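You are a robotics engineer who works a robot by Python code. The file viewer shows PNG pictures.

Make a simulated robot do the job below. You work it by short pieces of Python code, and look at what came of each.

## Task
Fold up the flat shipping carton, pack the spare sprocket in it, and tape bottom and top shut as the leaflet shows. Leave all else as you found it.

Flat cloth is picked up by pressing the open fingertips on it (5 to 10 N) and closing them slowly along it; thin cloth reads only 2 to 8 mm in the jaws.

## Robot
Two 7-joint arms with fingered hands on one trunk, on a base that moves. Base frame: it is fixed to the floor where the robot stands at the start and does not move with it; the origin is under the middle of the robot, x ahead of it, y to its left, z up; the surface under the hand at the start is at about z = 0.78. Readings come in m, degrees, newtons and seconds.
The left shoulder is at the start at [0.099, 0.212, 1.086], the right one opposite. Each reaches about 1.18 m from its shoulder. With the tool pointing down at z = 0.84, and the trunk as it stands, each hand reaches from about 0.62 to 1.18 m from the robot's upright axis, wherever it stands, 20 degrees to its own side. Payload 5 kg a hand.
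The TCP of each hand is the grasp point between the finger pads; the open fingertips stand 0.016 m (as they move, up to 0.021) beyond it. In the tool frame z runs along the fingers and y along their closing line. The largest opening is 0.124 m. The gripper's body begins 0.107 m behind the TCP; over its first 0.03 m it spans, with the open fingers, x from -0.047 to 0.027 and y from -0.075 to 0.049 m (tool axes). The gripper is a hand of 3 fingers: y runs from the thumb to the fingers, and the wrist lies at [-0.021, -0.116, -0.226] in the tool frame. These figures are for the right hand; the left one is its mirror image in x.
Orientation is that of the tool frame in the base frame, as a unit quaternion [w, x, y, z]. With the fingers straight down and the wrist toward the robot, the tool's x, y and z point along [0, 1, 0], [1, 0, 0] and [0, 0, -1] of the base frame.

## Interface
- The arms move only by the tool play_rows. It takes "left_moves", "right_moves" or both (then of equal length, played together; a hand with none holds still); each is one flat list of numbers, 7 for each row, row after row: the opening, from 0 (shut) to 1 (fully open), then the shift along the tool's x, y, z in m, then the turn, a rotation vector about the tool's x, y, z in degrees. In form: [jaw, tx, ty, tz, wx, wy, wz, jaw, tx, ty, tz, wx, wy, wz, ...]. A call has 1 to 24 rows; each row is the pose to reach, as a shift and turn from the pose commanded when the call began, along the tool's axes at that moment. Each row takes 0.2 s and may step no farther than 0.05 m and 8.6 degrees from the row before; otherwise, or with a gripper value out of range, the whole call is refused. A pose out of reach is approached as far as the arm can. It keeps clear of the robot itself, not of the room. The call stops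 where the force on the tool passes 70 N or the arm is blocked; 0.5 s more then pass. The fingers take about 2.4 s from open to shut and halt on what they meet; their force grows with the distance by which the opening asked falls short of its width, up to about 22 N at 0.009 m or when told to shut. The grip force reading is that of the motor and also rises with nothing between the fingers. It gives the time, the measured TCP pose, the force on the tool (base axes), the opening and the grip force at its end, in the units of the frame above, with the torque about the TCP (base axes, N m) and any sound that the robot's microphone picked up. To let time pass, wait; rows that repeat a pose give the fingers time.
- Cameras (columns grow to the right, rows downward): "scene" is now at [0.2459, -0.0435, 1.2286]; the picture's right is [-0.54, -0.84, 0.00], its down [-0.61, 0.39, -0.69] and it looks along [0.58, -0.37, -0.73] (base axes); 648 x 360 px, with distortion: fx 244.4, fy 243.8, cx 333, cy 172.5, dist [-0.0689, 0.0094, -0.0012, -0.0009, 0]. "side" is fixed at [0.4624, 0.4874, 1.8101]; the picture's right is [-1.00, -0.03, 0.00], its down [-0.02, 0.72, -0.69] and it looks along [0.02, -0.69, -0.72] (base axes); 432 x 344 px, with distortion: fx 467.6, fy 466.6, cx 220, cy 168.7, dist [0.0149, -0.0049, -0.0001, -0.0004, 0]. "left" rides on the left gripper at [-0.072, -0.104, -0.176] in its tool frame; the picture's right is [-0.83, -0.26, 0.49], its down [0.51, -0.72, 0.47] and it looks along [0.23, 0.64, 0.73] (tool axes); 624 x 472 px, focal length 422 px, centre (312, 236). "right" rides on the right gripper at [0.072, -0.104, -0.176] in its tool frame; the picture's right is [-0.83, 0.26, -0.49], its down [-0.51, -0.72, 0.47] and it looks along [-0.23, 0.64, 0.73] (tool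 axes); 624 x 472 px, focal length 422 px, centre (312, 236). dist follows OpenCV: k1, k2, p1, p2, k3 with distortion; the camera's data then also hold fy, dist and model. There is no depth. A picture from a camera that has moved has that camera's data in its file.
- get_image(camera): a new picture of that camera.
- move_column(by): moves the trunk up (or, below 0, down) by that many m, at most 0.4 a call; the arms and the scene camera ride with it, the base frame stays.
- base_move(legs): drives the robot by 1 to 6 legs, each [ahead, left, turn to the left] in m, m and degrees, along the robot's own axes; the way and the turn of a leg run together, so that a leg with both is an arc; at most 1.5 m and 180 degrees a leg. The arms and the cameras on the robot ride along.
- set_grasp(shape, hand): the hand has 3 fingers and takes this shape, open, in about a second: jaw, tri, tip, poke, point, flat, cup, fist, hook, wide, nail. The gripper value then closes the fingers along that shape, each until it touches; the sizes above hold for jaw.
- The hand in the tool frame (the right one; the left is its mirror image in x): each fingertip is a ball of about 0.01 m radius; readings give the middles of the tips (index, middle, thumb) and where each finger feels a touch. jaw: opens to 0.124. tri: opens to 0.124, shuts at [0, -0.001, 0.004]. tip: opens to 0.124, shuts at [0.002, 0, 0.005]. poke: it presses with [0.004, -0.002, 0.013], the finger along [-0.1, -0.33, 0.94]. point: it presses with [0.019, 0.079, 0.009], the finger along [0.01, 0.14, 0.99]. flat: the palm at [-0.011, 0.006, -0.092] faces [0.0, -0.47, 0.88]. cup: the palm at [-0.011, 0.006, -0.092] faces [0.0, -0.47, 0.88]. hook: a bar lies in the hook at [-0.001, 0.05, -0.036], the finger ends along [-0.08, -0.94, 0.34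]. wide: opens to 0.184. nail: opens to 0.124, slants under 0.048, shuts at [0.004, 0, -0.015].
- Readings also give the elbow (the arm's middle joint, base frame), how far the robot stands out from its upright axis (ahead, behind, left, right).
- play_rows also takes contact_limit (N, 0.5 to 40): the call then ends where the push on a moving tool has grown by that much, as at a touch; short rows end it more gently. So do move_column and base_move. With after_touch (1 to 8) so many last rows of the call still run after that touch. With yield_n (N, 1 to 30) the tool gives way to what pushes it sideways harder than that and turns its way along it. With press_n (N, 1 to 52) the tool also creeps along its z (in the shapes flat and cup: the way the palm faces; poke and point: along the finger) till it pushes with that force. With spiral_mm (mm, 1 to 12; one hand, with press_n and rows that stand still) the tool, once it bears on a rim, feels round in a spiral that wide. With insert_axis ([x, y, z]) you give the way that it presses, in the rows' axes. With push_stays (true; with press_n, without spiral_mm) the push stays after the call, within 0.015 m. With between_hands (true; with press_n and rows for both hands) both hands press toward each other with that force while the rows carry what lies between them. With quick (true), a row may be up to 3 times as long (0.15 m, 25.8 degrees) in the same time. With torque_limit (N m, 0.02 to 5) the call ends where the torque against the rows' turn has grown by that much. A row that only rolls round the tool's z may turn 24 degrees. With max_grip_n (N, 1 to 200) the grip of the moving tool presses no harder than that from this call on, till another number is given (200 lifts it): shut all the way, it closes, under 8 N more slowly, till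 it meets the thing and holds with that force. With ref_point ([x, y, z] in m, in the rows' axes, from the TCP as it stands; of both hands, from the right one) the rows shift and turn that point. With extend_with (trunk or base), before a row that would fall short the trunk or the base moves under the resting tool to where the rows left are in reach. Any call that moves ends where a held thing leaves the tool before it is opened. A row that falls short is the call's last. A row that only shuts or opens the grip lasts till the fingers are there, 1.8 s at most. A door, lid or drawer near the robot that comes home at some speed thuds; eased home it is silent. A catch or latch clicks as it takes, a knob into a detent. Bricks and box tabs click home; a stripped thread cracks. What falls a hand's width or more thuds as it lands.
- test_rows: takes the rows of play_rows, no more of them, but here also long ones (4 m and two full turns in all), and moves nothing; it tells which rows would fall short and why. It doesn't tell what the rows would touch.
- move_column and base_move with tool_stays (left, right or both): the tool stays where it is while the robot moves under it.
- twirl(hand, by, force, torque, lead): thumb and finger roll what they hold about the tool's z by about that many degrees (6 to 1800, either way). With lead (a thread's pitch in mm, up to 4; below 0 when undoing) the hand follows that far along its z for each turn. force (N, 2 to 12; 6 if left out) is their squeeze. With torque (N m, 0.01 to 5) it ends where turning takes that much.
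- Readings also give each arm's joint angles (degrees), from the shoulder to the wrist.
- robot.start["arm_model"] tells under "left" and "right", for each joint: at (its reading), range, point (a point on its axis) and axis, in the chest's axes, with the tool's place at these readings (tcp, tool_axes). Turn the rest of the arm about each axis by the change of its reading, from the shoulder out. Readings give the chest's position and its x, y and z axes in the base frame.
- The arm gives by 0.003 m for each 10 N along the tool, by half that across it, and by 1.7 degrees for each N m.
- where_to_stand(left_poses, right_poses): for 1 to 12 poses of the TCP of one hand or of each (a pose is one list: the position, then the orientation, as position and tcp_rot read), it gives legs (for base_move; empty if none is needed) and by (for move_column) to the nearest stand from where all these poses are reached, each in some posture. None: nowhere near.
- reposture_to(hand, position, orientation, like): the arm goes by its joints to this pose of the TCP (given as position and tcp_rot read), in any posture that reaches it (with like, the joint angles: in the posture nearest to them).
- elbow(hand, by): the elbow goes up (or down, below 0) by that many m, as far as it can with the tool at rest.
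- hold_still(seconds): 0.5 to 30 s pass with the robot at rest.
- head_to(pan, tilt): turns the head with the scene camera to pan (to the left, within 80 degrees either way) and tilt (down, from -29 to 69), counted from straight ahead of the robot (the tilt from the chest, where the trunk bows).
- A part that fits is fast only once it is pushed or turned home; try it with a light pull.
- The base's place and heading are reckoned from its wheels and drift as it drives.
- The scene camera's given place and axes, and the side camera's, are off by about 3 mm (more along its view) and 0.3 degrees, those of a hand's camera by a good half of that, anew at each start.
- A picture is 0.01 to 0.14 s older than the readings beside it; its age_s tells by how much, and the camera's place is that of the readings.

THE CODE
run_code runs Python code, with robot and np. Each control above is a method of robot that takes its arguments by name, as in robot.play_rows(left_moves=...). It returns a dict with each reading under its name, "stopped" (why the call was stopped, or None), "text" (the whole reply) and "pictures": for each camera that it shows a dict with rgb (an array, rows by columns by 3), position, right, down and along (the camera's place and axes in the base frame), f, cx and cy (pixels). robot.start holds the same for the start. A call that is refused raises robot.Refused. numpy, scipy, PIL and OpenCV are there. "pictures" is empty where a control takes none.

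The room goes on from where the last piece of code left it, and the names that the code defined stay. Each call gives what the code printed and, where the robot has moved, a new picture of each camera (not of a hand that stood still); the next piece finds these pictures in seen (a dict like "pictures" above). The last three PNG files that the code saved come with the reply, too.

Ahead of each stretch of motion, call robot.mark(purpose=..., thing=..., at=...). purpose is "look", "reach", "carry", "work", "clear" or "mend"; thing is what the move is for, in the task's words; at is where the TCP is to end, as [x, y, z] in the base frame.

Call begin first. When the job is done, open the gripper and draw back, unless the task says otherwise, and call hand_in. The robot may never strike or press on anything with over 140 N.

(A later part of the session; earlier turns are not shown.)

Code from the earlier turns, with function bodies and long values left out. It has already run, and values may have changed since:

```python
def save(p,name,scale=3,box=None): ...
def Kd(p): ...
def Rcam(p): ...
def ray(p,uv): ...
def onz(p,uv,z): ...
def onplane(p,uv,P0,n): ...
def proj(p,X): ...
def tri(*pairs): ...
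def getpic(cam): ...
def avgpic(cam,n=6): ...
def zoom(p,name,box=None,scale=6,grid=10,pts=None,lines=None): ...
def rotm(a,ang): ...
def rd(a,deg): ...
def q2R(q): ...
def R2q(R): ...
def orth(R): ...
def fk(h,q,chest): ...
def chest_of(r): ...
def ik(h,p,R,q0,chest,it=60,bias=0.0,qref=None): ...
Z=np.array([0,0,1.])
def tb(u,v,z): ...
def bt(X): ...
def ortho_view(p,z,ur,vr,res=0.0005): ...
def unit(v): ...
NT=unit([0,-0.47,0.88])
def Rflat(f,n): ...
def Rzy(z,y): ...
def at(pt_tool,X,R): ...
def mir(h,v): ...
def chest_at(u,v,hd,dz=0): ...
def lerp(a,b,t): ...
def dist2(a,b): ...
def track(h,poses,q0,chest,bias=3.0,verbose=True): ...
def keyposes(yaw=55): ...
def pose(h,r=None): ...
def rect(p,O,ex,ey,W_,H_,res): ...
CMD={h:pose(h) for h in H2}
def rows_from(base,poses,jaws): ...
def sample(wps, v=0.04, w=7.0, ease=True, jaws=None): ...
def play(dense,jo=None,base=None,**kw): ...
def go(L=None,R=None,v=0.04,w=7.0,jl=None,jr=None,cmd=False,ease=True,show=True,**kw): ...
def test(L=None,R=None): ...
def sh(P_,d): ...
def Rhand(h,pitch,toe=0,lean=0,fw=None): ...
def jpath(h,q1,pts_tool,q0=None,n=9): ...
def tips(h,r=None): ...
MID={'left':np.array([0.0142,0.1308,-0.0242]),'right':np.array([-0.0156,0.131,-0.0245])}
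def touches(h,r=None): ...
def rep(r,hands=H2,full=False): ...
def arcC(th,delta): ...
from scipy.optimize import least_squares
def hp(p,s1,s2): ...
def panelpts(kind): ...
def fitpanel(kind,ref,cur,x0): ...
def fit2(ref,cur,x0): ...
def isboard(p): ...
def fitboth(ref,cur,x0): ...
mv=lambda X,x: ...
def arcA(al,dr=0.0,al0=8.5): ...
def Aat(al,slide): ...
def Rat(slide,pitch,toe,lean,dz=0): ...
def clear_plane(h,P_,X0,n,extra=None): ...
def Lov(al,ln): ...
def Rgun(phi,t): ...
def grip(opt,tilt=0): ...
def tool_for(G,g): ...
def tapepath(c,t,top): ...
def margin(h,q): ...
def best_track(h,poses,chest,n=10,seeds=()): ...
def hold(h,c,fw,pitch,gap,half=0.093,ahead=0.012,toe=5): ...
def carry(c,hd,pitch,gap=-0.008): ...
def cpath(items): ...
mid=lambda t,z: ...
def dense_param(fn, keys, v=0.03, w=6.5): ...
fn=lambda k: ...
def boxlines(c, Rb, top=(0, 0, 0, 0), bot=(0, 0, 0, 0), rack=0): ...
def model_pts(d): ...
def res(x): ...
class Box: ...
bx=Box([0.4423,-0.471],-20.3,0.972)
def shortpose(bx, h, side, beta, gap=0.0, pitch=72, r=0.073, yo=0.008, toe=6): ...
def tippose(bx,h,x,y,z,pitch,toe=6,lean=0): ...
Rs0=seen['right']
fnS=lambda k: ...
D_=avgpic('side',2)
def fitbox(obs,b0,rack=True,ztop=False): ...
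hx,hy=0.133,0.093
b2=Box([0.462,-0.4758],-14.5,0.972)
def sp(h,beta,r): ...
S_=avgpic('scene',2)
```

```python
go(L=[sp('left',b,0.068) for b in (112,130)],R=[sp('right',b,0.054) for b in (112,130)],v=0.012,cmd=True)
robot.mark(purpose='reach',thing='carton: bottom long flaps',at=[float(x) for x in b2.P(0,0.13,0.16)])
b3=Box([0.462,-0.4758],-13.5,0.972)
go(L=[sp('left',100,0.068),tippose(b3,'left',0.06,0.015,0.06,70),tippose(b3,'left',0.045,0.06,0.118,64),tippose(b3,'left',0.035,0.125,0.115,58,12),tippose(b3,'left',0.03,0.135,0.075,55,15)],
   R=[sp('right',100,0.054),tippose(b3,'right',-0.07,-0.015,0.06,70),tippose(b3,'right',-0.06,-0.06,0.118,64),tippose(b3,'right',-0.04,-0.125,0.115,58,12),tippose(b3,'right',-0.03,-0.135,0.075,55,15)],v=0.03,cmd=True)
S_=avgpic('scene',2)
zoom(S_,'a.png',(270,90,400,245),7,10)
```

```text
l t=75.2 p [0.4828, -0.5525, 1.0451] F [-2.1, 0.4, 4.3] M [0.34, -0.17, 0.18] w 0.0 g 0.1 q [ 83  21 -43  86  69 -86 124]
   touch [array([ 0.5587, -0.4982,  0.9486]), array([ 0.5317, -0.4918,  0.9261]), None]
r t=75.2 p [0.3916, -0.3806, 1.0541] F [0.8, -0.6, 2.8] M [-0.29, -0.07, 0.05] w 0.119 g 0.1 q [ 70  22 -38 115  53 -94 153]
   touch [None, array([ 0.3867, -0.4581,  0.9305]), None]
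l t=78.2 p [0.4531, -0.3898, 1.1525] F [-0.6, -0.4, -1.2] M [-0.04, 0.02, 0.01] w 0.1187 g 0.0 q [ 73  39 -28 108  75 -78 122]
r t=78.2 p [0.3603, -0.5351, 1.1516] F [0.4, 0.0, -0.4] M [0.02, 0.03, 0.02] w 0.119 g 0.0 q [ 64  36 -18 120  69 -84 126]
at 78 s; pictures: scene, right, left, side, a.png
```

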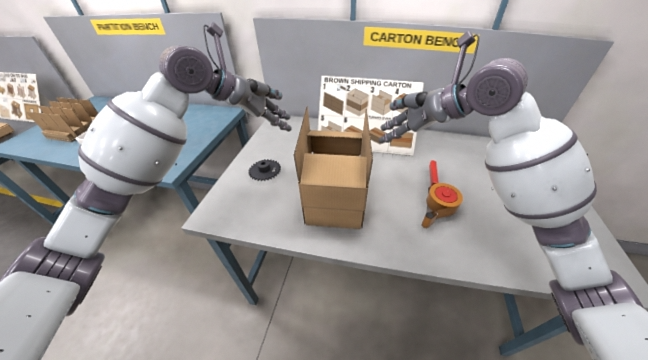

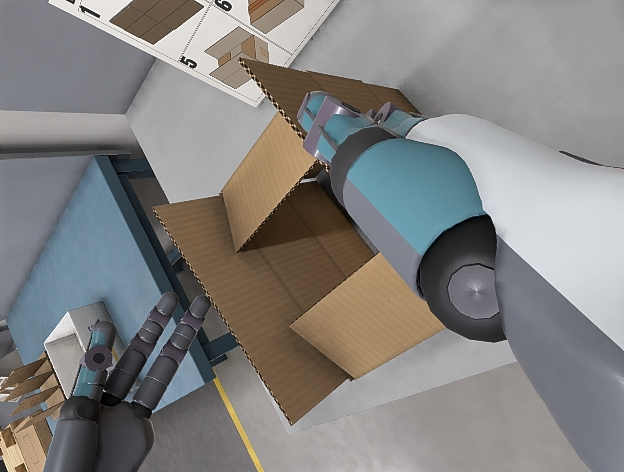

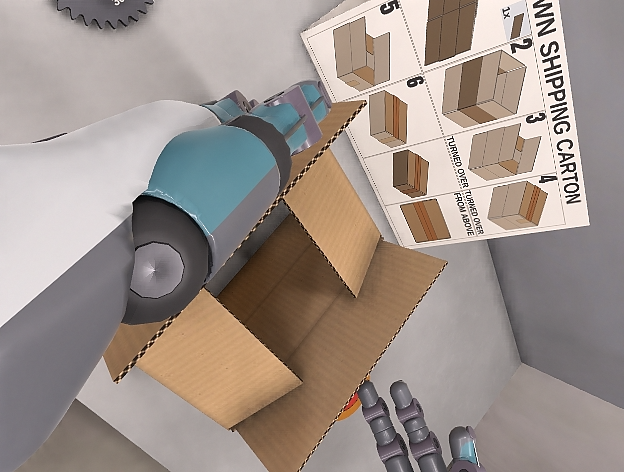

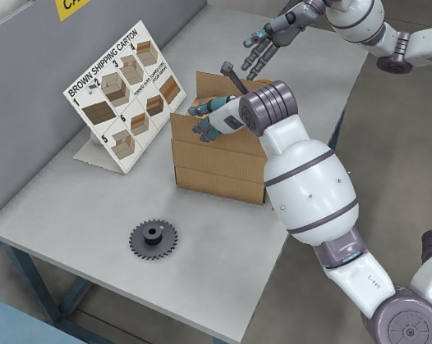

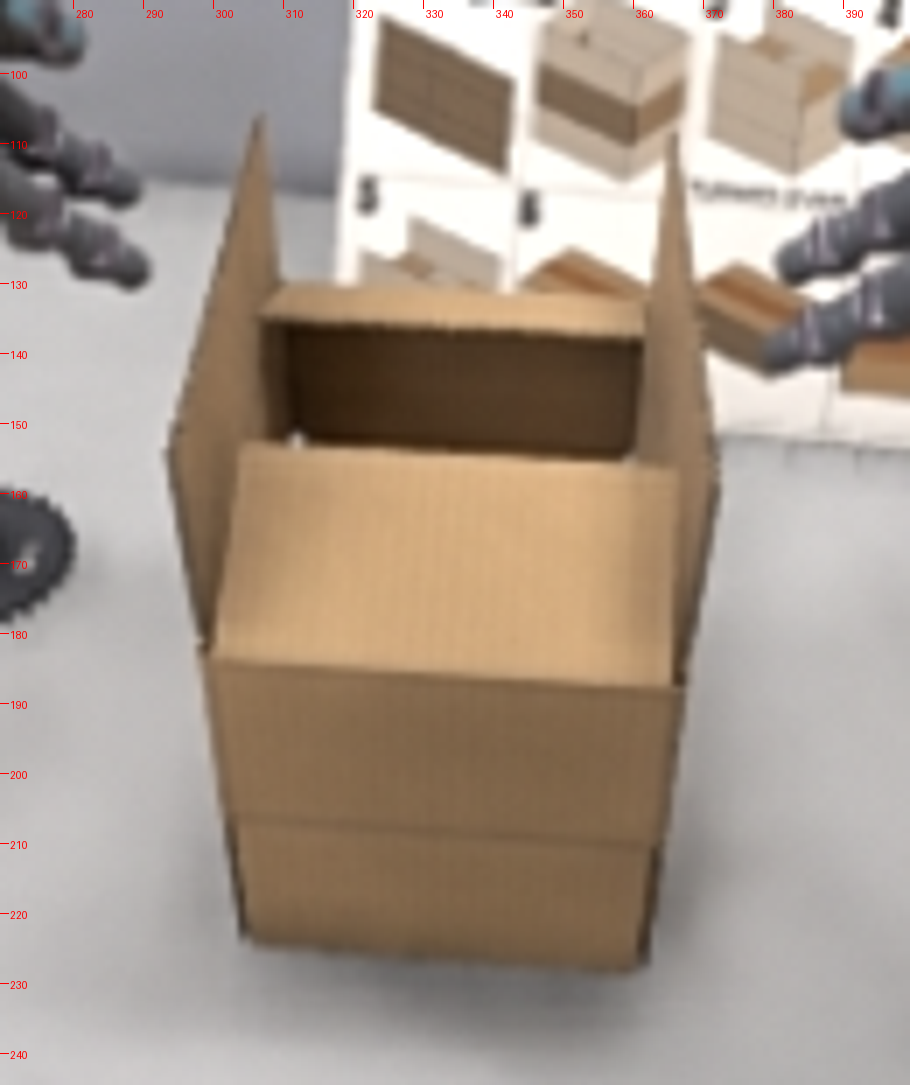

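```python
Ln=seen['left'];Rn=seen['right']
obs=[(S_,(298.4,183.4),(-hx,hy,-.002)),(S_,(367.4,187.8),(-hx,-hy,-.002)),(Rn,(221,194),(hx-.002,hy-.002,0)),(Rn,(353,379),(-hx+.002,hy-.002,0)),(Ln,(382,241),(hx-.002,-hy+.002,0)),(Ln,(232,430),(-hx+.002,-hy+.002,0)),
(Rn,(153,208),(hx-.006,hy+.002,.091)),(Rn,(291,424),(-hx+.006,hy+.002,.091)),(Rn,(239,58),(hx-.006,-hy-.002,.091)),(Ln,(366,101),(hx-.006,hy+.002,.091)),(Ln,(115,381),(-hx+.006,hy+.002,.091)),(Ln,(447,263),(hx-.006,-hy-.002,.091))]
b4=fitbox(obs,b3,ztop=True)
for nm,a,b in (('LF',(153,208),(366,101)),('LN',(291,424),(115,381)),('RF',(239,58),(447,263))):
    X,e=tri((Rn,a),(Ln,b)); print(nm,b4.inv(X),e)
print('short tips',b4.inv(onplane(Rn,(237,251),b4.P(0,0.087,0),b4.y)),b4.inv(onplane(Rn,(290,326),b4.P(0,0.087,0),b4.y)))
```

```text
[  0.4618  -0.4746 -13.705    2.6334   0.9699] [ 0.215  -0.4641] res [-5.   2.9  0.2  1.7 -2.1 -1.9 -1.6 -2.   0.5 -3.   1.   2.5 -0.4 -0.6  1.  -2.5 -1.4 -0.3 -1.4  2.1  0.1  3.  -0.5  0.6]
LF [0.1324 0.0959 0.091 ] [1.27, 1.73]
LN [-0.1223  0.0971  0.0913] [2.04, 3.27]
RF [ 0.1229 -0.0952  0.0902] [1.18, 0.9]
short tips [0.0506 0.087  0.0352] [-0.049   0.087   0.0343]
at 78 s; pictures: none, as the robot has not moved
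```

```python
def longpose(b,h,beta,R,x,r=0.072,gap=0.0):
    sd=1 if h=='left' else -1; t=np.radians(beta)
    d=-sd*np.sin(t)*b.y+np.cos(t)*Z; n=sd*np.cos(t)*b.y+np.sin(t)*Z
    return at(MID[h],b.P(x,sd*0.090,0.0)+d*r+n*(0.003+0.011+gap),R)
def Rpd(h,yaw,pitch,b,roll=0):
    f0=rd(Z,yaw)@b.x; lf=np.cross(Z,f0); f=rd(lf,pitch)@f0; n=rd(f,roll)@rd(lf,pitch)@(-Z); return Rflat(f,n)
Lb_=[tippose(b4,'left',0.05,0.13,0.13,36,8),tippose(b4,'left',0.066,0.075,0.14,16,2),tippose(b4,'left',0.068,0.036,0.10,8,0),tippose(b4,'left',0.068,0.036,0.05,6,0),tippose(b4,'left',0.068,0.036,0.016,5,0)]
RrL=lambda beta:Rhand('right',55,18+beta*0.15,0,b4.x)
Rw0=longpose(b4,'right',0,RrL(0),0.04,gap=0.015)
Rr=[longpose(b4,'right',be,RrL(be),0.04) for be in (0,30,60,90)]
Ll=[tippose(b4,'left',0.05,0.04,0.14,15,0),at(MID['left'],b4.P(0.0,0.12,0.135),Rpd('left',-40,20,b4,-45)),longpose(b4,'left',0,Rpd('left',-70,20,b4),-0.02,gap=0.015),longpose(b4,'left',45,Rpd('left',-70,12,b4),-0.02),at(MID['left'],b4.P(-0.02,-0.028,0.011),Rpd('left',-70,0,b4))]
print(np.round(Rpd('left',-40,20,b4,-45)@NT,2))
test(Lb_+Ll,[Rw0]*5+Rr+[Rr[-1]])
robot.mark(purpose='work',thing='carton: hold the bottom short flaps down',at=[float(x) for x in Lb_[-1][0]])
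go(L=Lb_,R=[lerp(pose('right'),Rw0,t) for t in (0.25,0.5,0.75,1,1)],v=0.028)
go(L=tippose(b4,'left',0.068,0.036,0.007,5,0),v=0.003,contact_limit=4,ease=False)
print(b4.inv(tips('left')[1]),[None if t is None else b4.inv(t) for t in (touches('left') or [])])
```

```text
[-0.71 -0.22 -0.66]
every row is in reach
left fingertips at the last pose, as now bent (base frame): [[0.404, -0.486, 0.98], [0.436, -0.497, 0.981], [0.362, -0.434, 0.982]]
right fingertips at the last pose, as now bent (base frame): [[0.513, -0.511, 1.012], [0.496, -0.5, 0.984], [0.507, -0.542, 1.071]]
l t=81.3 p [0.4159, -0.5124, 1.0107] F [0.3, 0.0, 2.6] M [0.26, -0.14, 0.01] w 0.1187 g 0.0 q [ 46  24 -36 114   0 -34 124]
   touch [None, array([ 0.5145, -0.4438,  0.9799]), None]
r t=81.3 p [0.4279, -0.5398, 1.1532] F [0.0, 1.0, -0.1] M [0.0, 0.01, -0.01] w 0.119 g 0.0 q [ 68  31 -20 108  69 -82 120]
l t=82.5 p [0.4178, -0.5116, 0.9996] F [-0.1, 0.4, 3.9] M [0.29, -0.17, 0.03] w 0.1187 g 0.0 q [ 45  24 -35 114  -2 -33 123]
   touch [None, array([ 0.5363, -0.456 ,  0.968 ]), None]
[0.0683 0.0358 0.0064] [None, array([ 0.068 ,  0.0357, -0.0019]), None]
at 83 s; pictures: scene, right, left, side
```

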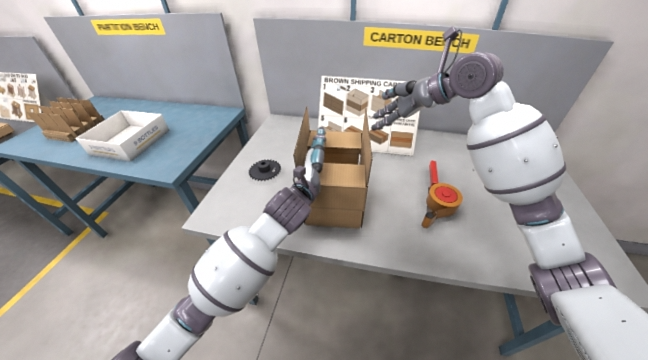

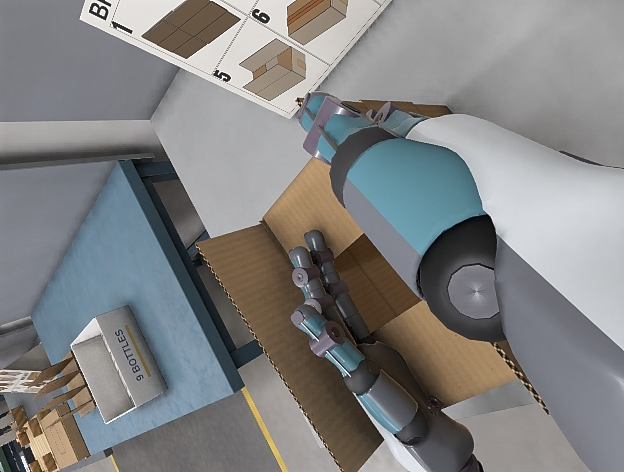

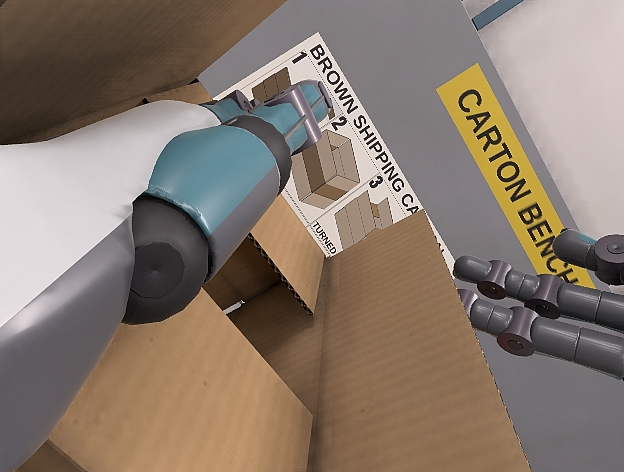

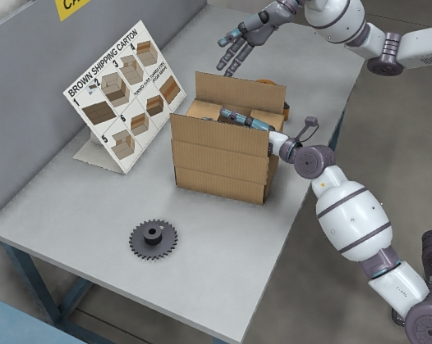

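```python
robot.mark(purpose='work',thing='carton: fold the bottom long flaps',at=[float(x) for x in Rr[-1][0]])
fnR=lambda k:{'right':longpose(b4,'right',k[0],RrL(k[0]),0.04,gap=k[1])}
r=play(dense_param(fnR,[[0,0.015],[2,0],[30,0],[60,0],[86,0]],v=0.014)); rep(r)
print(b4.inv(tips('right')[1]))
```

```text
l t=84.8 p [0.4173, -0.5115, 0.9991] F [-1.0, 0.5, 3.9] M [0.22, -0.17, -0.04] w 0.1187 g 0.0 q [ 44  23 -35 114  -2 -33 123]
   touch [None, array([ 0.5363, -0.4561,  0.967 ]), None]
r t=84.8 p [0.437, -0.4707, 1.1058] F [0.4, -1.0, 0.4] M [-0.23, -0.07, -0.08] w 0.119 g 0.0 q [ 63  25 -21 104  74 -73 111]
   touch [None, array([ 0.4927, -0.4941,  0.9896]), None]
[ 0.0366 -0.0193  0.0195]
at 85 s; pictures: scene, right, side
```

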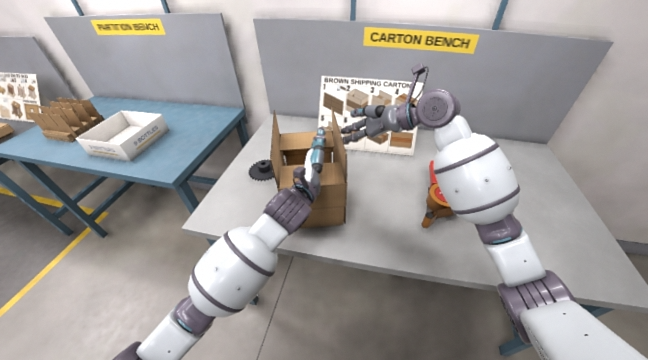

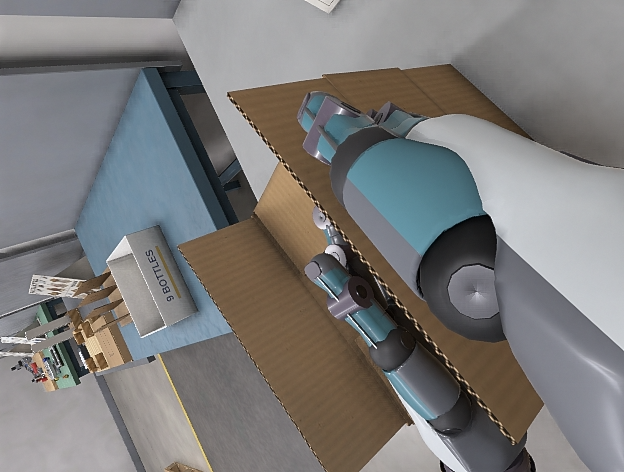

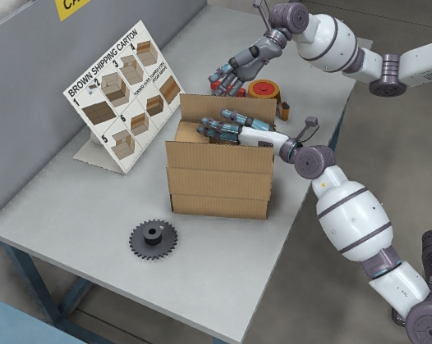

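```python
S_=avgpic('scene',2); Ln=avgpic('left',2); Rn=seen['right']; D_=avgpic('side',2)
zoom(S_,'a.png',(250,95,380,245),7,10)
zoom(Ln,'b.png',None,1.8,50)
zoom(D_,'c.png',(155,80,295,225),6,10)
```

```text
at 85 s; pictures: a.png, b.png, c.png
```

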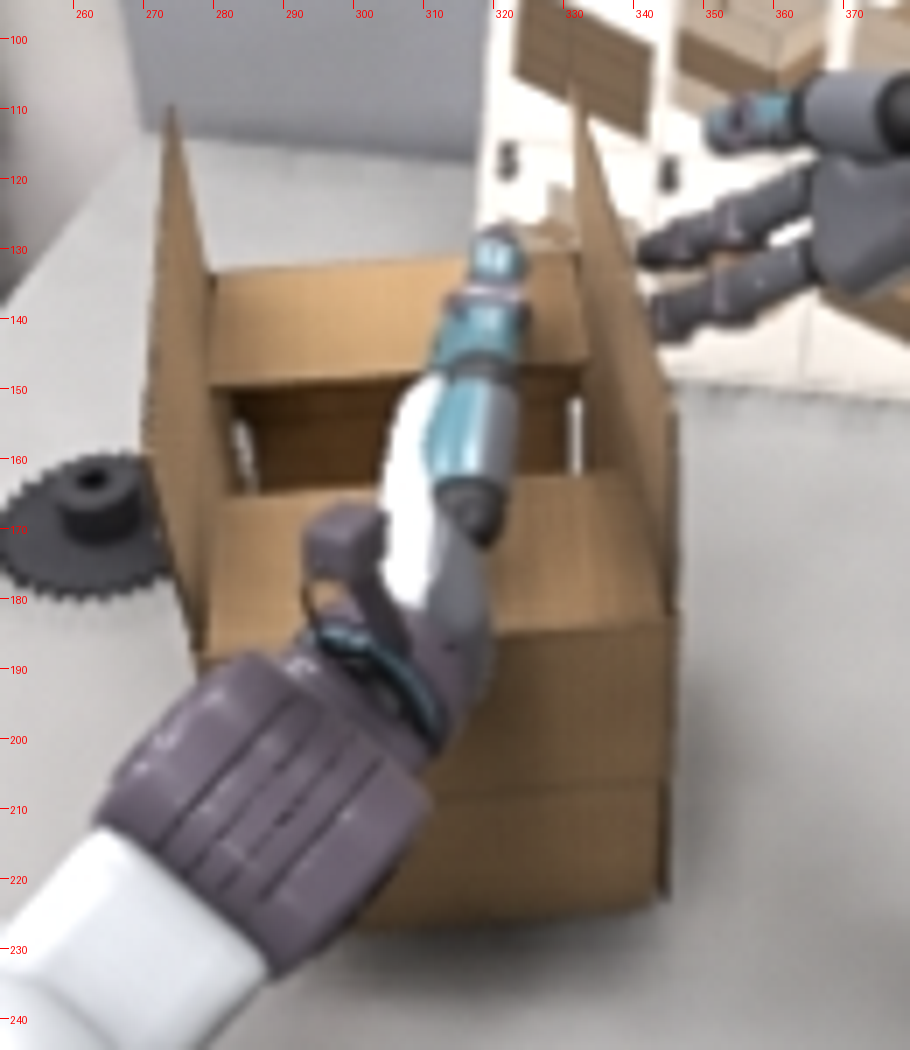

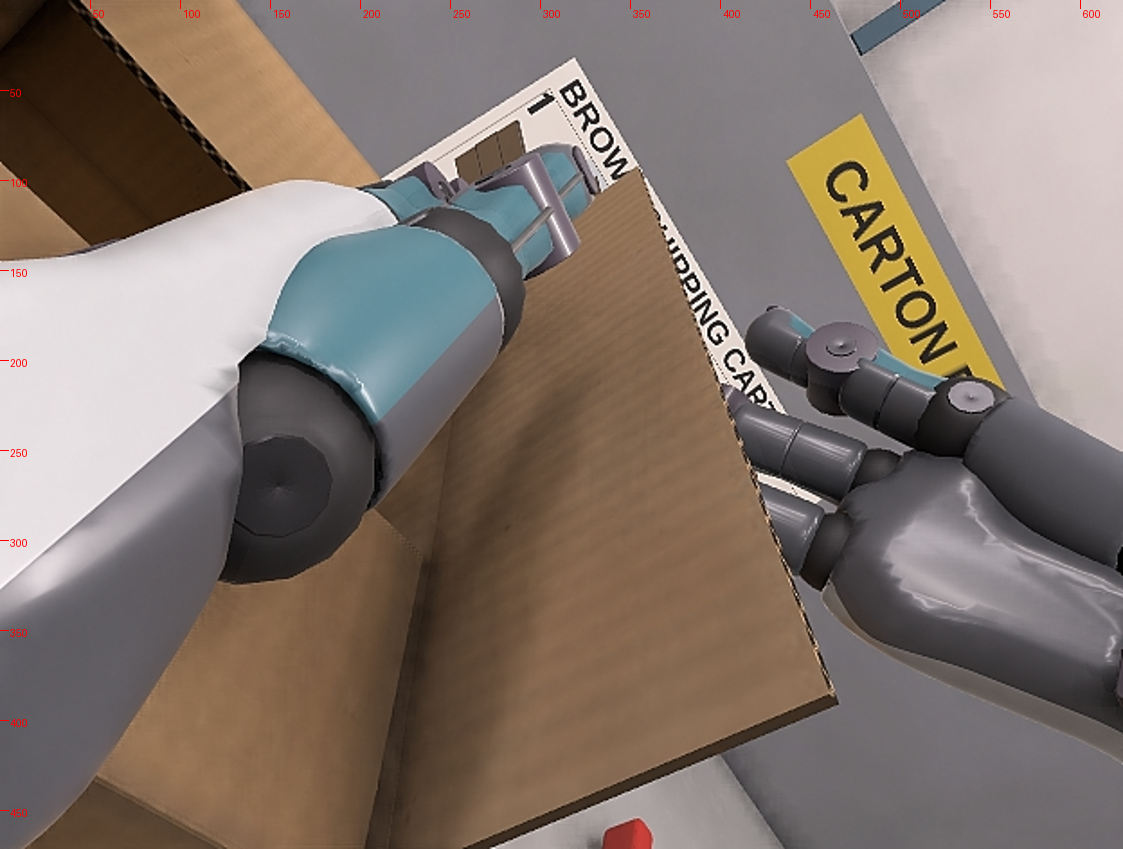

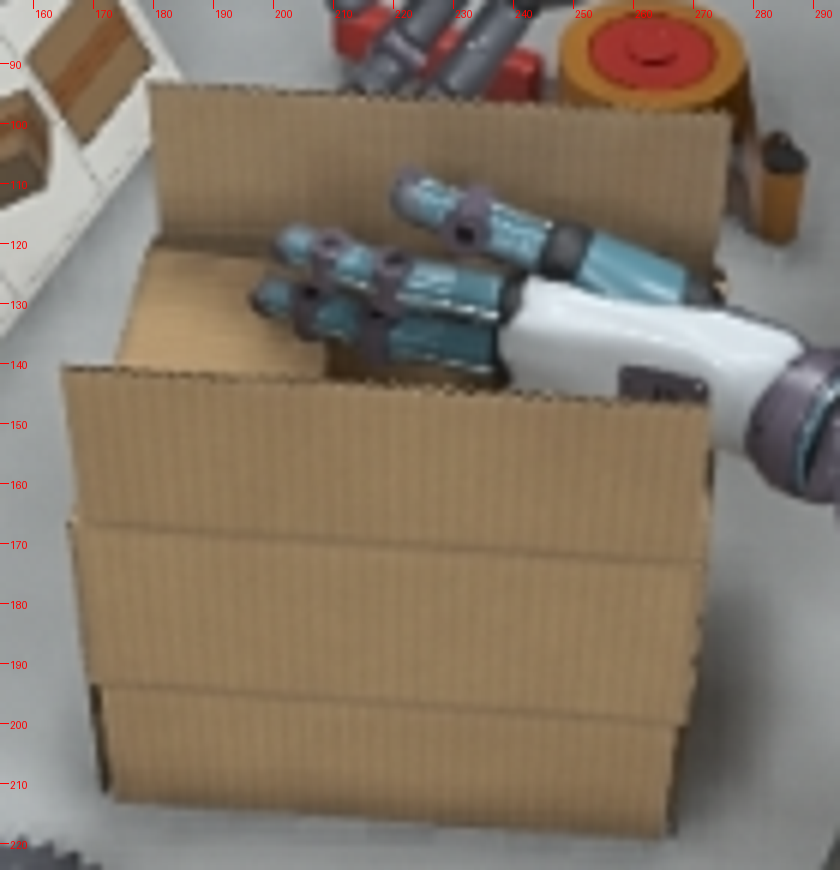

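```python
obs=[(S_,(345.8,182.6),(-hx,-hy,-.002)),(S_,(277.6,188.5),(-hx,hy,-.002)),(S_,(279.6,133.5),(hx,hy-.004,-.002)),(S_,(332.5,130.5),(hx,-hy+.004,-.002)),(S_,(273.9,109.2),(hx-.006,hy+.002,.091)),(Rn,(179,246),(hx-.006,hy+.002,.091)),(Rn,(253,215),(hx-.002,hy-.002,0)),(Rn,(408,426),(-hx+.002,hy-.002,0)),(Rn,(322,75),(hx,-hy,0))]
b5=fitbox(obs,b4,ztop=True)
for nm,a,b in (('RF',(228,94),(355,92.3)),('RN',(515,444),(464,386.7))):
    X,e=tri((Rn,a),(Ln,b)); print(nm,b5.inv(X),e)
print('L',[b5.inv(t) for t in tips('left')],'R',[b5.inv(t) for t in tips('right')],b5.inv(touches('right')[1]))
```

```text
[ 0.4705 -0.4005 -3.7406  2.0597  0.9741] [ 0.1961 -0.3919] res [ 4.3  4.3 -5.2  2.8 -0.6 -0.9 -1.9 -1.3 -2.4 -0.3 -3.  -0.6 -1.9 -1.8  3.   0.6  0.6 -4.7]
RF [ 0.1261 -0.082   0.0897] [4.38, 4.01]
RN [-0.1263 -0.086   0.0907] [4.38, 7.06]
L [array([ 0.0571, -0.0488,  0.0355]), array([ 0.069 , -0.0501,  0.0011]), array([ 0.0055, -0.038 ,  0.0743])] R [array([ 0.0479, -0.1116,  0.0431]), array([ 0.0288, -0.0999,  0.0153]), array([ 0.0435, -0.1417,  0.1036])] [ 0.0282 -0.092   0.0155]
at 85 s; pictures: none, as the robot has not moved
```

```python
b5.top=0.971
robot.mark(purpose='mend',thing='carton: hold the short flaps firmly',at=[float(x) for x in tippose(b5,'left',0.07,0.018,0.004,5,0)[0]])
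RrL=lambda beta:Rhand('right',55,18+beta*0.15,0,b5.x)
XR=-0.045
go(L=[sh(pose('left'),Z*0.04),tippose(b5,'left',0.07,-0.015,0.056,5,0),tippose(b5,'left',0.07,0.018,0.046,5,0),tippose(b5,'left',0.07,0.018,0.012,5,0)],
   R=[sh(pose('right'),-b5.y*0.012+Z*0.01),longpose(b5,'right',0,RrL(0),0.0,0.05,0.015),longpose(b5,'right',3,RrL(3),XR,0.07,0.012),longpose(b5,'right',5,RrL(5),XR,0.07,0.01)],v=0.022)
go(L=tippose(b5,'left',0.07,0.018,-0.008,5,0),v=0.003,contact_limit=9,ease=False)
print(b5.inv(tips('left')[1]))
```

```text
l t=87.1 p [0.4351, -0.4627, 1.007] F [0.7, -0.3, 2.6] M [0.24, -0.11, -0.06] w 0.1187 g 0.1 q [ 40  21 -30 117 -10 -38 127]
   touch [None, array([ 0.5221, -0.3776,  0.9729]), None]
r t=87.1 p [0.3639, -0.4553, 1.1546] F [-0.1, -0.2, 0.2] M [0.01, 0.0, -0.02] w 0.119 g 0.0 q [ 67  29 -22 115  74 -83 120]
STOPPED: stopped in row 7 (left hand): the force on the tool changed by as much as was asked; the commanded pose now lies on the row's line, as far along as the tool got
l t=89.2 p [0.434, -0.4632, 0.9909] F [2.3, -1.2, 5.5] M [0.51, 0.06, -0.15] w 0.1187 g 0.1 q [ 40  21 -30 116 -10 -38 125]
   touch [None, array([ 0.5449, -0.3887,  0.9576]), None]
[ 0.07    0.016  -0.0044]
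at 89 s; pictures: scene, right, left, side
```

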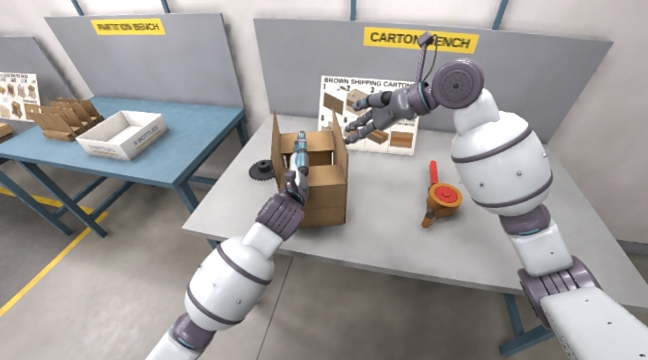

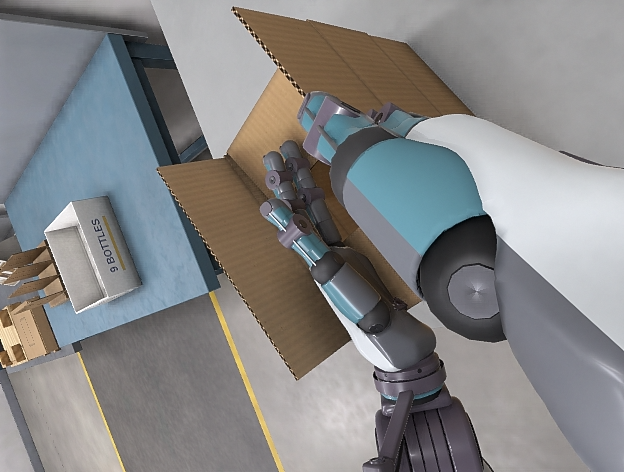

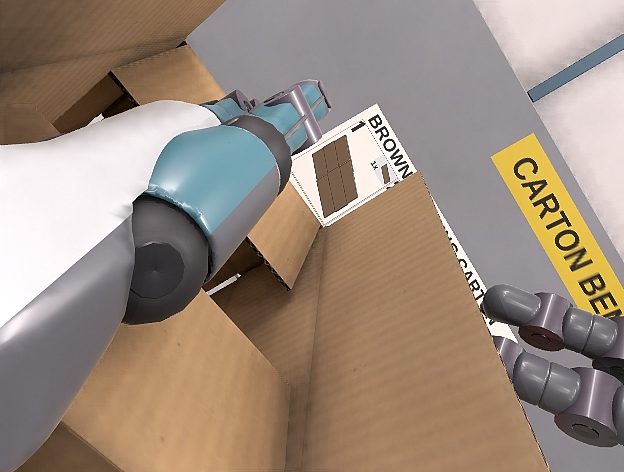

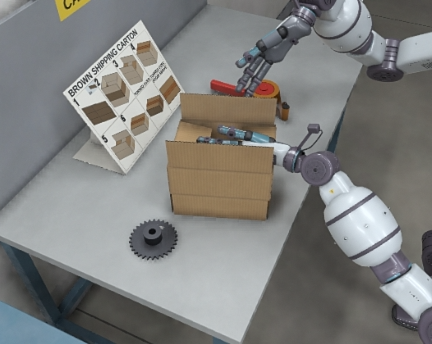

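```python
robot.mark(purpose='work',thing='carton: fold the bottom long flaps',at=[float(x) for x in longpose(b5,'right',70,RrL(70),XR)[0]])
go(L=sh(pose('left'),-Z*0.004),R=longpose(b5,'right',5,RrL(5),XR,0.07,0.002),v=0.003,ease=False)
fnR=lambda k:{'right':longpose(b5,'right',k[0],RrL(k[0]),XR,0.07,gap=k[1])}
r=play(dense_param(fnR,[[5,0.002],[22,0]],v=0.007),base=CMD); rep(r)
print(b5.inv(tips('right')[1]),b5.inv(tips('right')[0]))
```

```text
l t=91.2 p [0.4346, -0.4644, 0.9886] F [2.4, 0.1, 10.6] M [1.16, 0.41, -0.16] w 0.1187 g 0.1 q [ 40  21 -30 116 -10 -38 125]
   touch [None, array([ 0.5482, -0.3883,  0.9572]), None]
r t=91.2 p [0.3641, -0.4495, 1.1532] F [-0.5, -0.5, 0.4] M [-0.12, 0.05, -0.05] w 0.119 g 0.0 q [ 67  29 -23 116  73 -83 120]
   touch [None, array([ 0.4213, -0.4904,  1.0411]), None]
l t=92.5 p [0.4334, -0.4617, 0.9876] F [1.6, 4.8, 9.5] M [1.16, 0.39, -0.34] w 0.1187 g 0.1 q [ 40  22 -30 116  -9 -38 125]
   touch [None, array([ 0.5475, -0.3838,  0.9567]), None]
r t=92.5 p [0.364, -0.4316, 1.1541] F [-0.4, -5.3, 0.1] M [-0.59, 0.07, -0.34] w 0.119 g 0.0 q [ 67  28 -24 116  73 -82 121]
   touch [None, array([ 0.4231, -0.4732,  1.0404]), None]
[-0.0427 -0.0831  0.0703] [-0.0256 -0.0843  0.0997]
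at 93 s; pictures: scene, right, side
```

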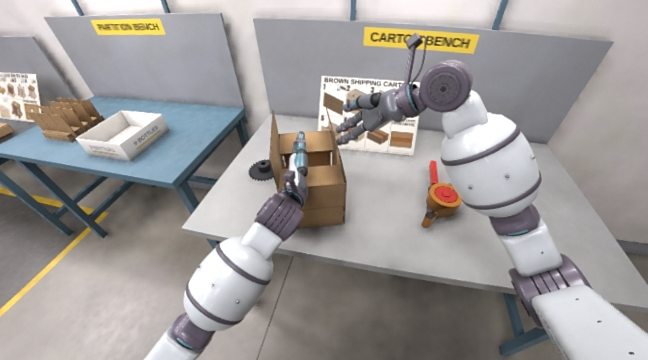

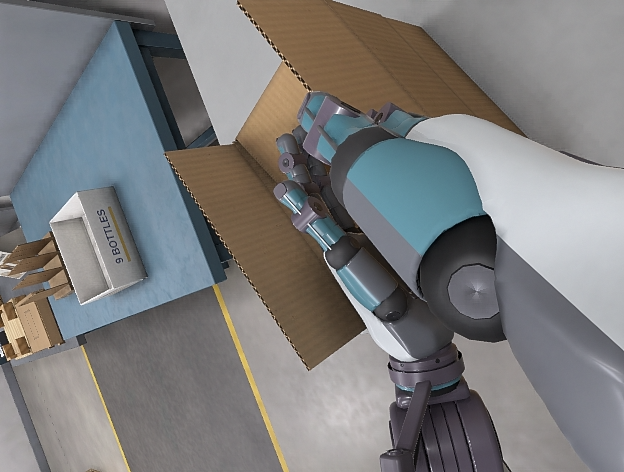

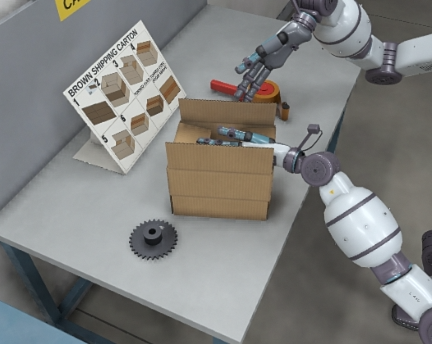

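```python
r=play(dense_param(fnR,[[22,0],[45,0],[68,0]],v=0.01),base=CMD); rep(r)
print(b5.inv(tips('right')[1]),b5.inv(tips('right')[0]))
S_=avgpic('scene',2); zoom(S_,'a.png',(250,95,380,245),6,10,lines=boxlines(b5.P(0,0,-0.0505),rd(Z,b5.hd),top=(100,100,0,65)))
```

```text
l t=94.3 p [0.4335, -0.4636, 0.9887] F [1.6, 3.7, 9.0] M [1.0, 0.38, -0.32] w 0.1187 g 0.1 q [ 40  22 -30 116  -9 -38 125]
   touch [None, array([ 0.5469, -0.3876,  0.958 ]), None]
r t=94.3 p [0.3639, -0.4009, 1.1285] F [1.3, -3.8, 5.8] M [-0.6, -0.65, -0.19] w 0.119 g 0.0 q [ 63  25 -24 114  75 -78 115]
   touch [None, array([ 0.4283, -0.4257,  1.0058]), None]
[-0.042  -0.0301  0.0476] [-0.0232 -0.0391  0.0717]
at 94 s; pictures: scene, right, side, a.png
```

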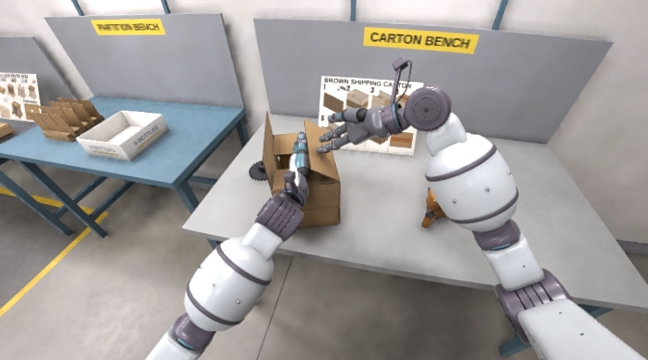

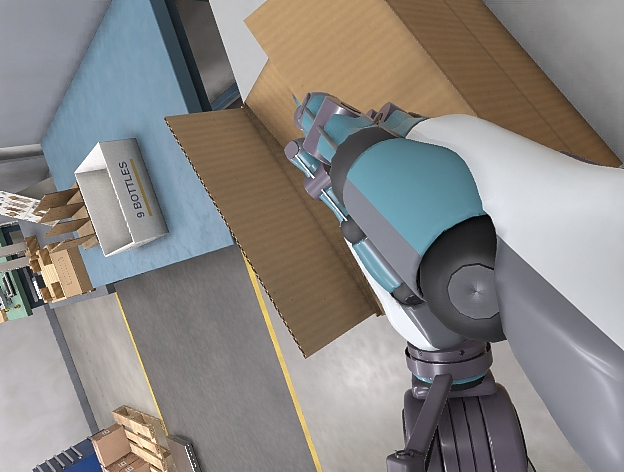

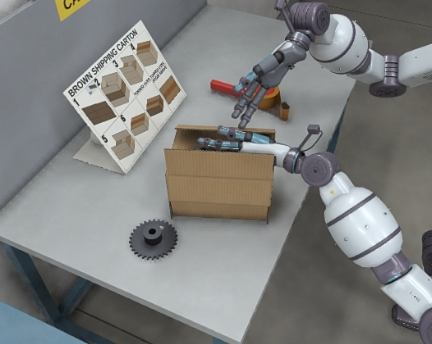

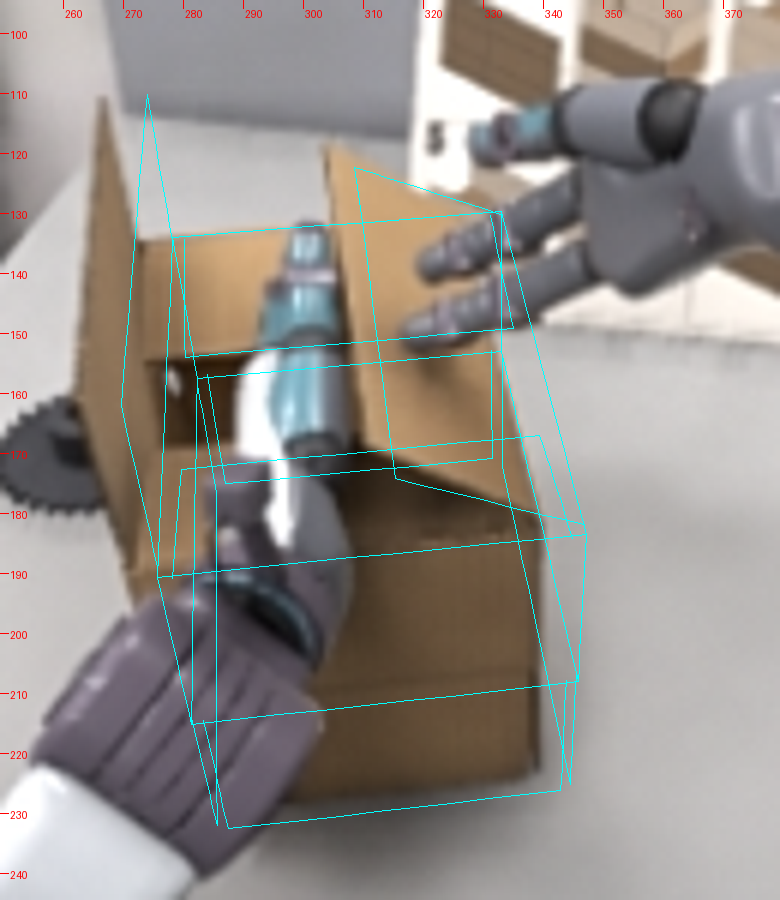

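```python
robot.mark(purpose='reach',thing='carton: left bottom long flap',at=[float(x) for x in b5.P(-0.06,0.2,0.0)])
PL=pose('left'); PR=CMD['right']
YL=-68
Lw=[sh(PL,Z*0.012+b5.y*0.002),sh(PL,Z*0.05+b5.y*0.015),tippose(b5,'left',0.06,0.05,0.14,12,0),at(MID['left'],b5.P(0.02,0.13,0.145),Rpd('left',-32,18,b5,-50)),at(MID['left'],b5.P(-0.015,0.165,0.11),Rpd('left',-58,18,b5,-15)),at(MID['left'],b5.P(-0.02,0.15,0.075),Rpd('left',YL,18,b5))]
Rw=[sh(PR,-b5.y*0.008),sh(PR,-b5.y*0.014-Z*0.002)]+[sh(PR,-b5.y*0.016-Z*0.004)]*4
print([np.round(P_[1]@NT,2) for P_ in Lw])
go(L=Lw,R=Rw,v=0.025)
S_=avgpic('scene',2); zoom(S_,'a.png',(250,95,380,245),7,10)
```

```text
[array([-0.07, -1.  , -0.02]), array([-0.07, -1.  , -0.02]), array([-0.07, -1.  ,  0.  ]), array([-0.61, -0.51, -0.61]), array([-0.37,  0.14, -0.92]), array([-0.1 ,  0.29, -0.95])]
l t=102.4 p [0.4067, -0.1368, 0.9952] F [-0.4, -0.5, 15.5] M [-1.68, -0.28, 0.0] w 0.0004 g 0.1 q [ 61  68 -33 107 105 -56 -39]
   touch [array([ 0.4241, -0.2578,  1.0629]), None, None]
r t=102.4 p [0.3609, -0.4141, 1.1206] F [0.4, 0.5, -0.1] M [0.03, -0.01, -0.01] w 0.119 g 0.0 q [ 62  25 -23 112  78 -78 114]
at 102 s; pictures: scene, right, left, side, a.png
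```

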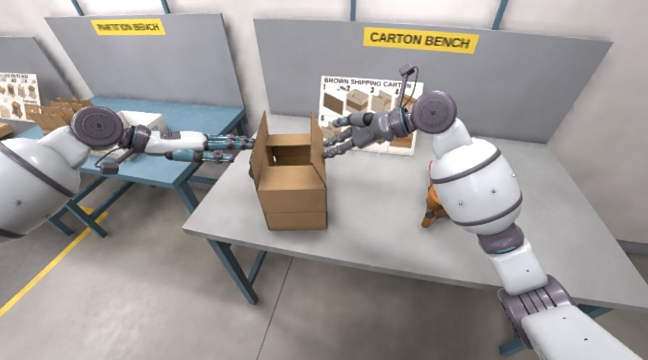

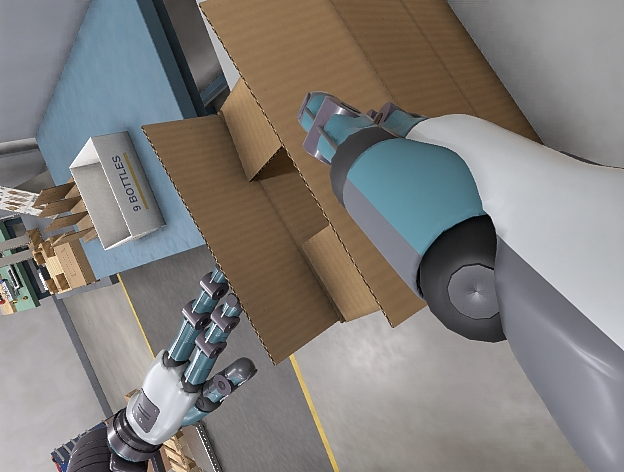

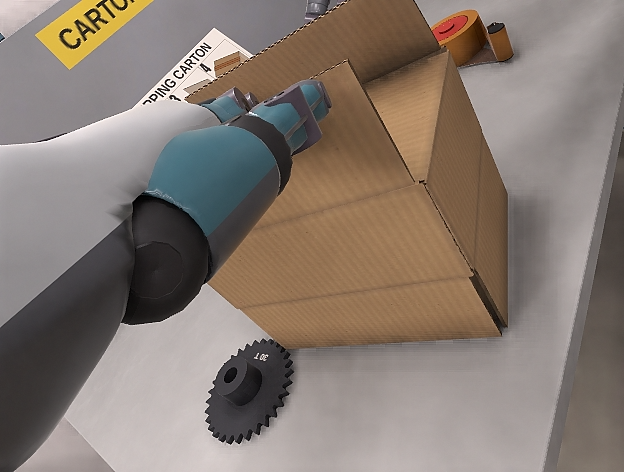

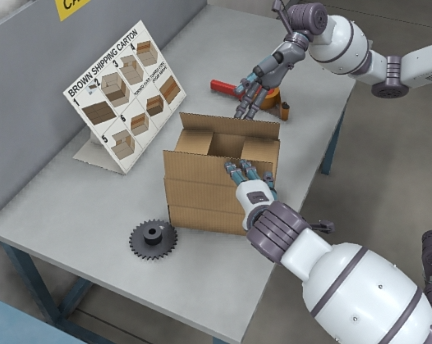

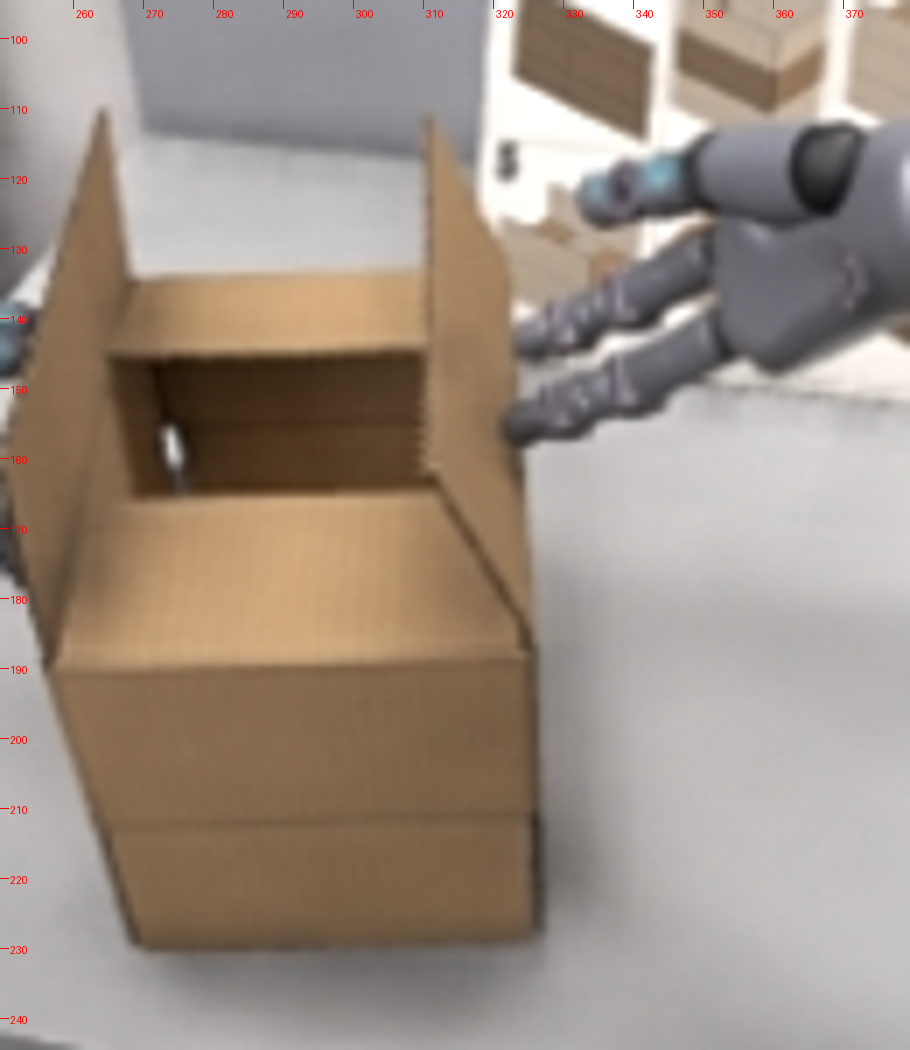

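```python
Ln=seen['left'];Rn=seen['right']
obs=[(S_,(256.6,190.2),(-hx,hy,-.002)),(S_,(325.5,187.8),(-hx,-hy,-.002)),(S_,(268.1,134.6),(hx,hy-.004,-.002)),(S_,(263.9,212.8),(-hx,hy,-.1)),(S_,(326.4,210.9),(-hx,-hy,-.1)),
(Rn,(342,321),(-hx+.002,hy-.002,0)),(Rn,(219,114),(hx-.002,hy-.002,0)),(Ln,(422,182),(-hx+.001,hy-.001,0)),(Ln,(446,50),(-hx+.001,-hy+.001,0)),(Ln,(471,276),(-hx+.001,hy-.001,-.101)),(Ln,(240,309),(hx-.002,hy,-.101))]
b6=fitbox(obs,b5,ztop=True)
X,e=tri((Rn,(276,365)),(Ln,(347,60))); print('LN top',b6.inv(X),e)
X,e=tri((Rn,(393,328)),(S_,(310.9,162.2))); print('RN top',b6.inv(X),e)
print('bottom',[b6.inv(x) for x in onz(Ln,[(288,349),(501,335)],0.78)],[b6.inv(x) for x in onz(S_,[(268.8,229.8),(326.8,228)],0.78)])
print('L',[b6.inv(t) for t in tips('left')],b6.inv(touches('left')[0]),'R',[b6.inv(t) for t in tips('right')])
print('sprocket',onz(Ln,(230,374),0.812),b6.inv(onz(Ln,(230,374),0.812)),onz(Rs0,(126,164),0.812),b6.inv(onz(Ln,(290,352),0.785)))
zoom(Ln,'a.png',(190,280,360,460),6,10)
```

```text
[ 0.4724 -0.354  -7.0309  1.3956  0.9725] [ 0.1809 -0.348 ] res [-5.3  2.1  3.9  0.5 -0.5 -1.8 -5.2  5.8  3.4  3.   1.6 -1.7 -1.7 -6.1  0.4 -0.4 -3.3 -1.   2.2 -2.5 -4.1  1.7]
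LN top [-0.1259  0.0893  0.0922] [1.26, 2.04]
RN top [-0.134  -0.0565  0.0866] [0.74, 0.19]
bottom [array([ 0.126 ,  0.0915, -0.1925]), array([-0.1245,  0.0934, -0.1925])] [array([-0.1177,  0.0922, -0.1925]), array([-0.1252, -0.0898, -0.1925])]
L [array([-0.0592,  0.1017,  0.0891]), array([-0.0265,  0.1056,  0.0793]), array([-0.1158,  0.1383,  0.097 ])] [-0.0597  0.0895  0.0904] R [array([-0.0221, -0.0963,  0.0577]), array([-0.0416, -0.0912,  0.0308]), array([-0.0185, -0.1261,  0.1183])]
sprocket [ 0.6628 -0.2377  0.812 ] [ 0.1748  0.1387 -0.1605] [ 0.6592 -0.2265  0.812 ] [ 0.1166  0.0988 -0.1875]
at 102 s; pictures: a.png
```

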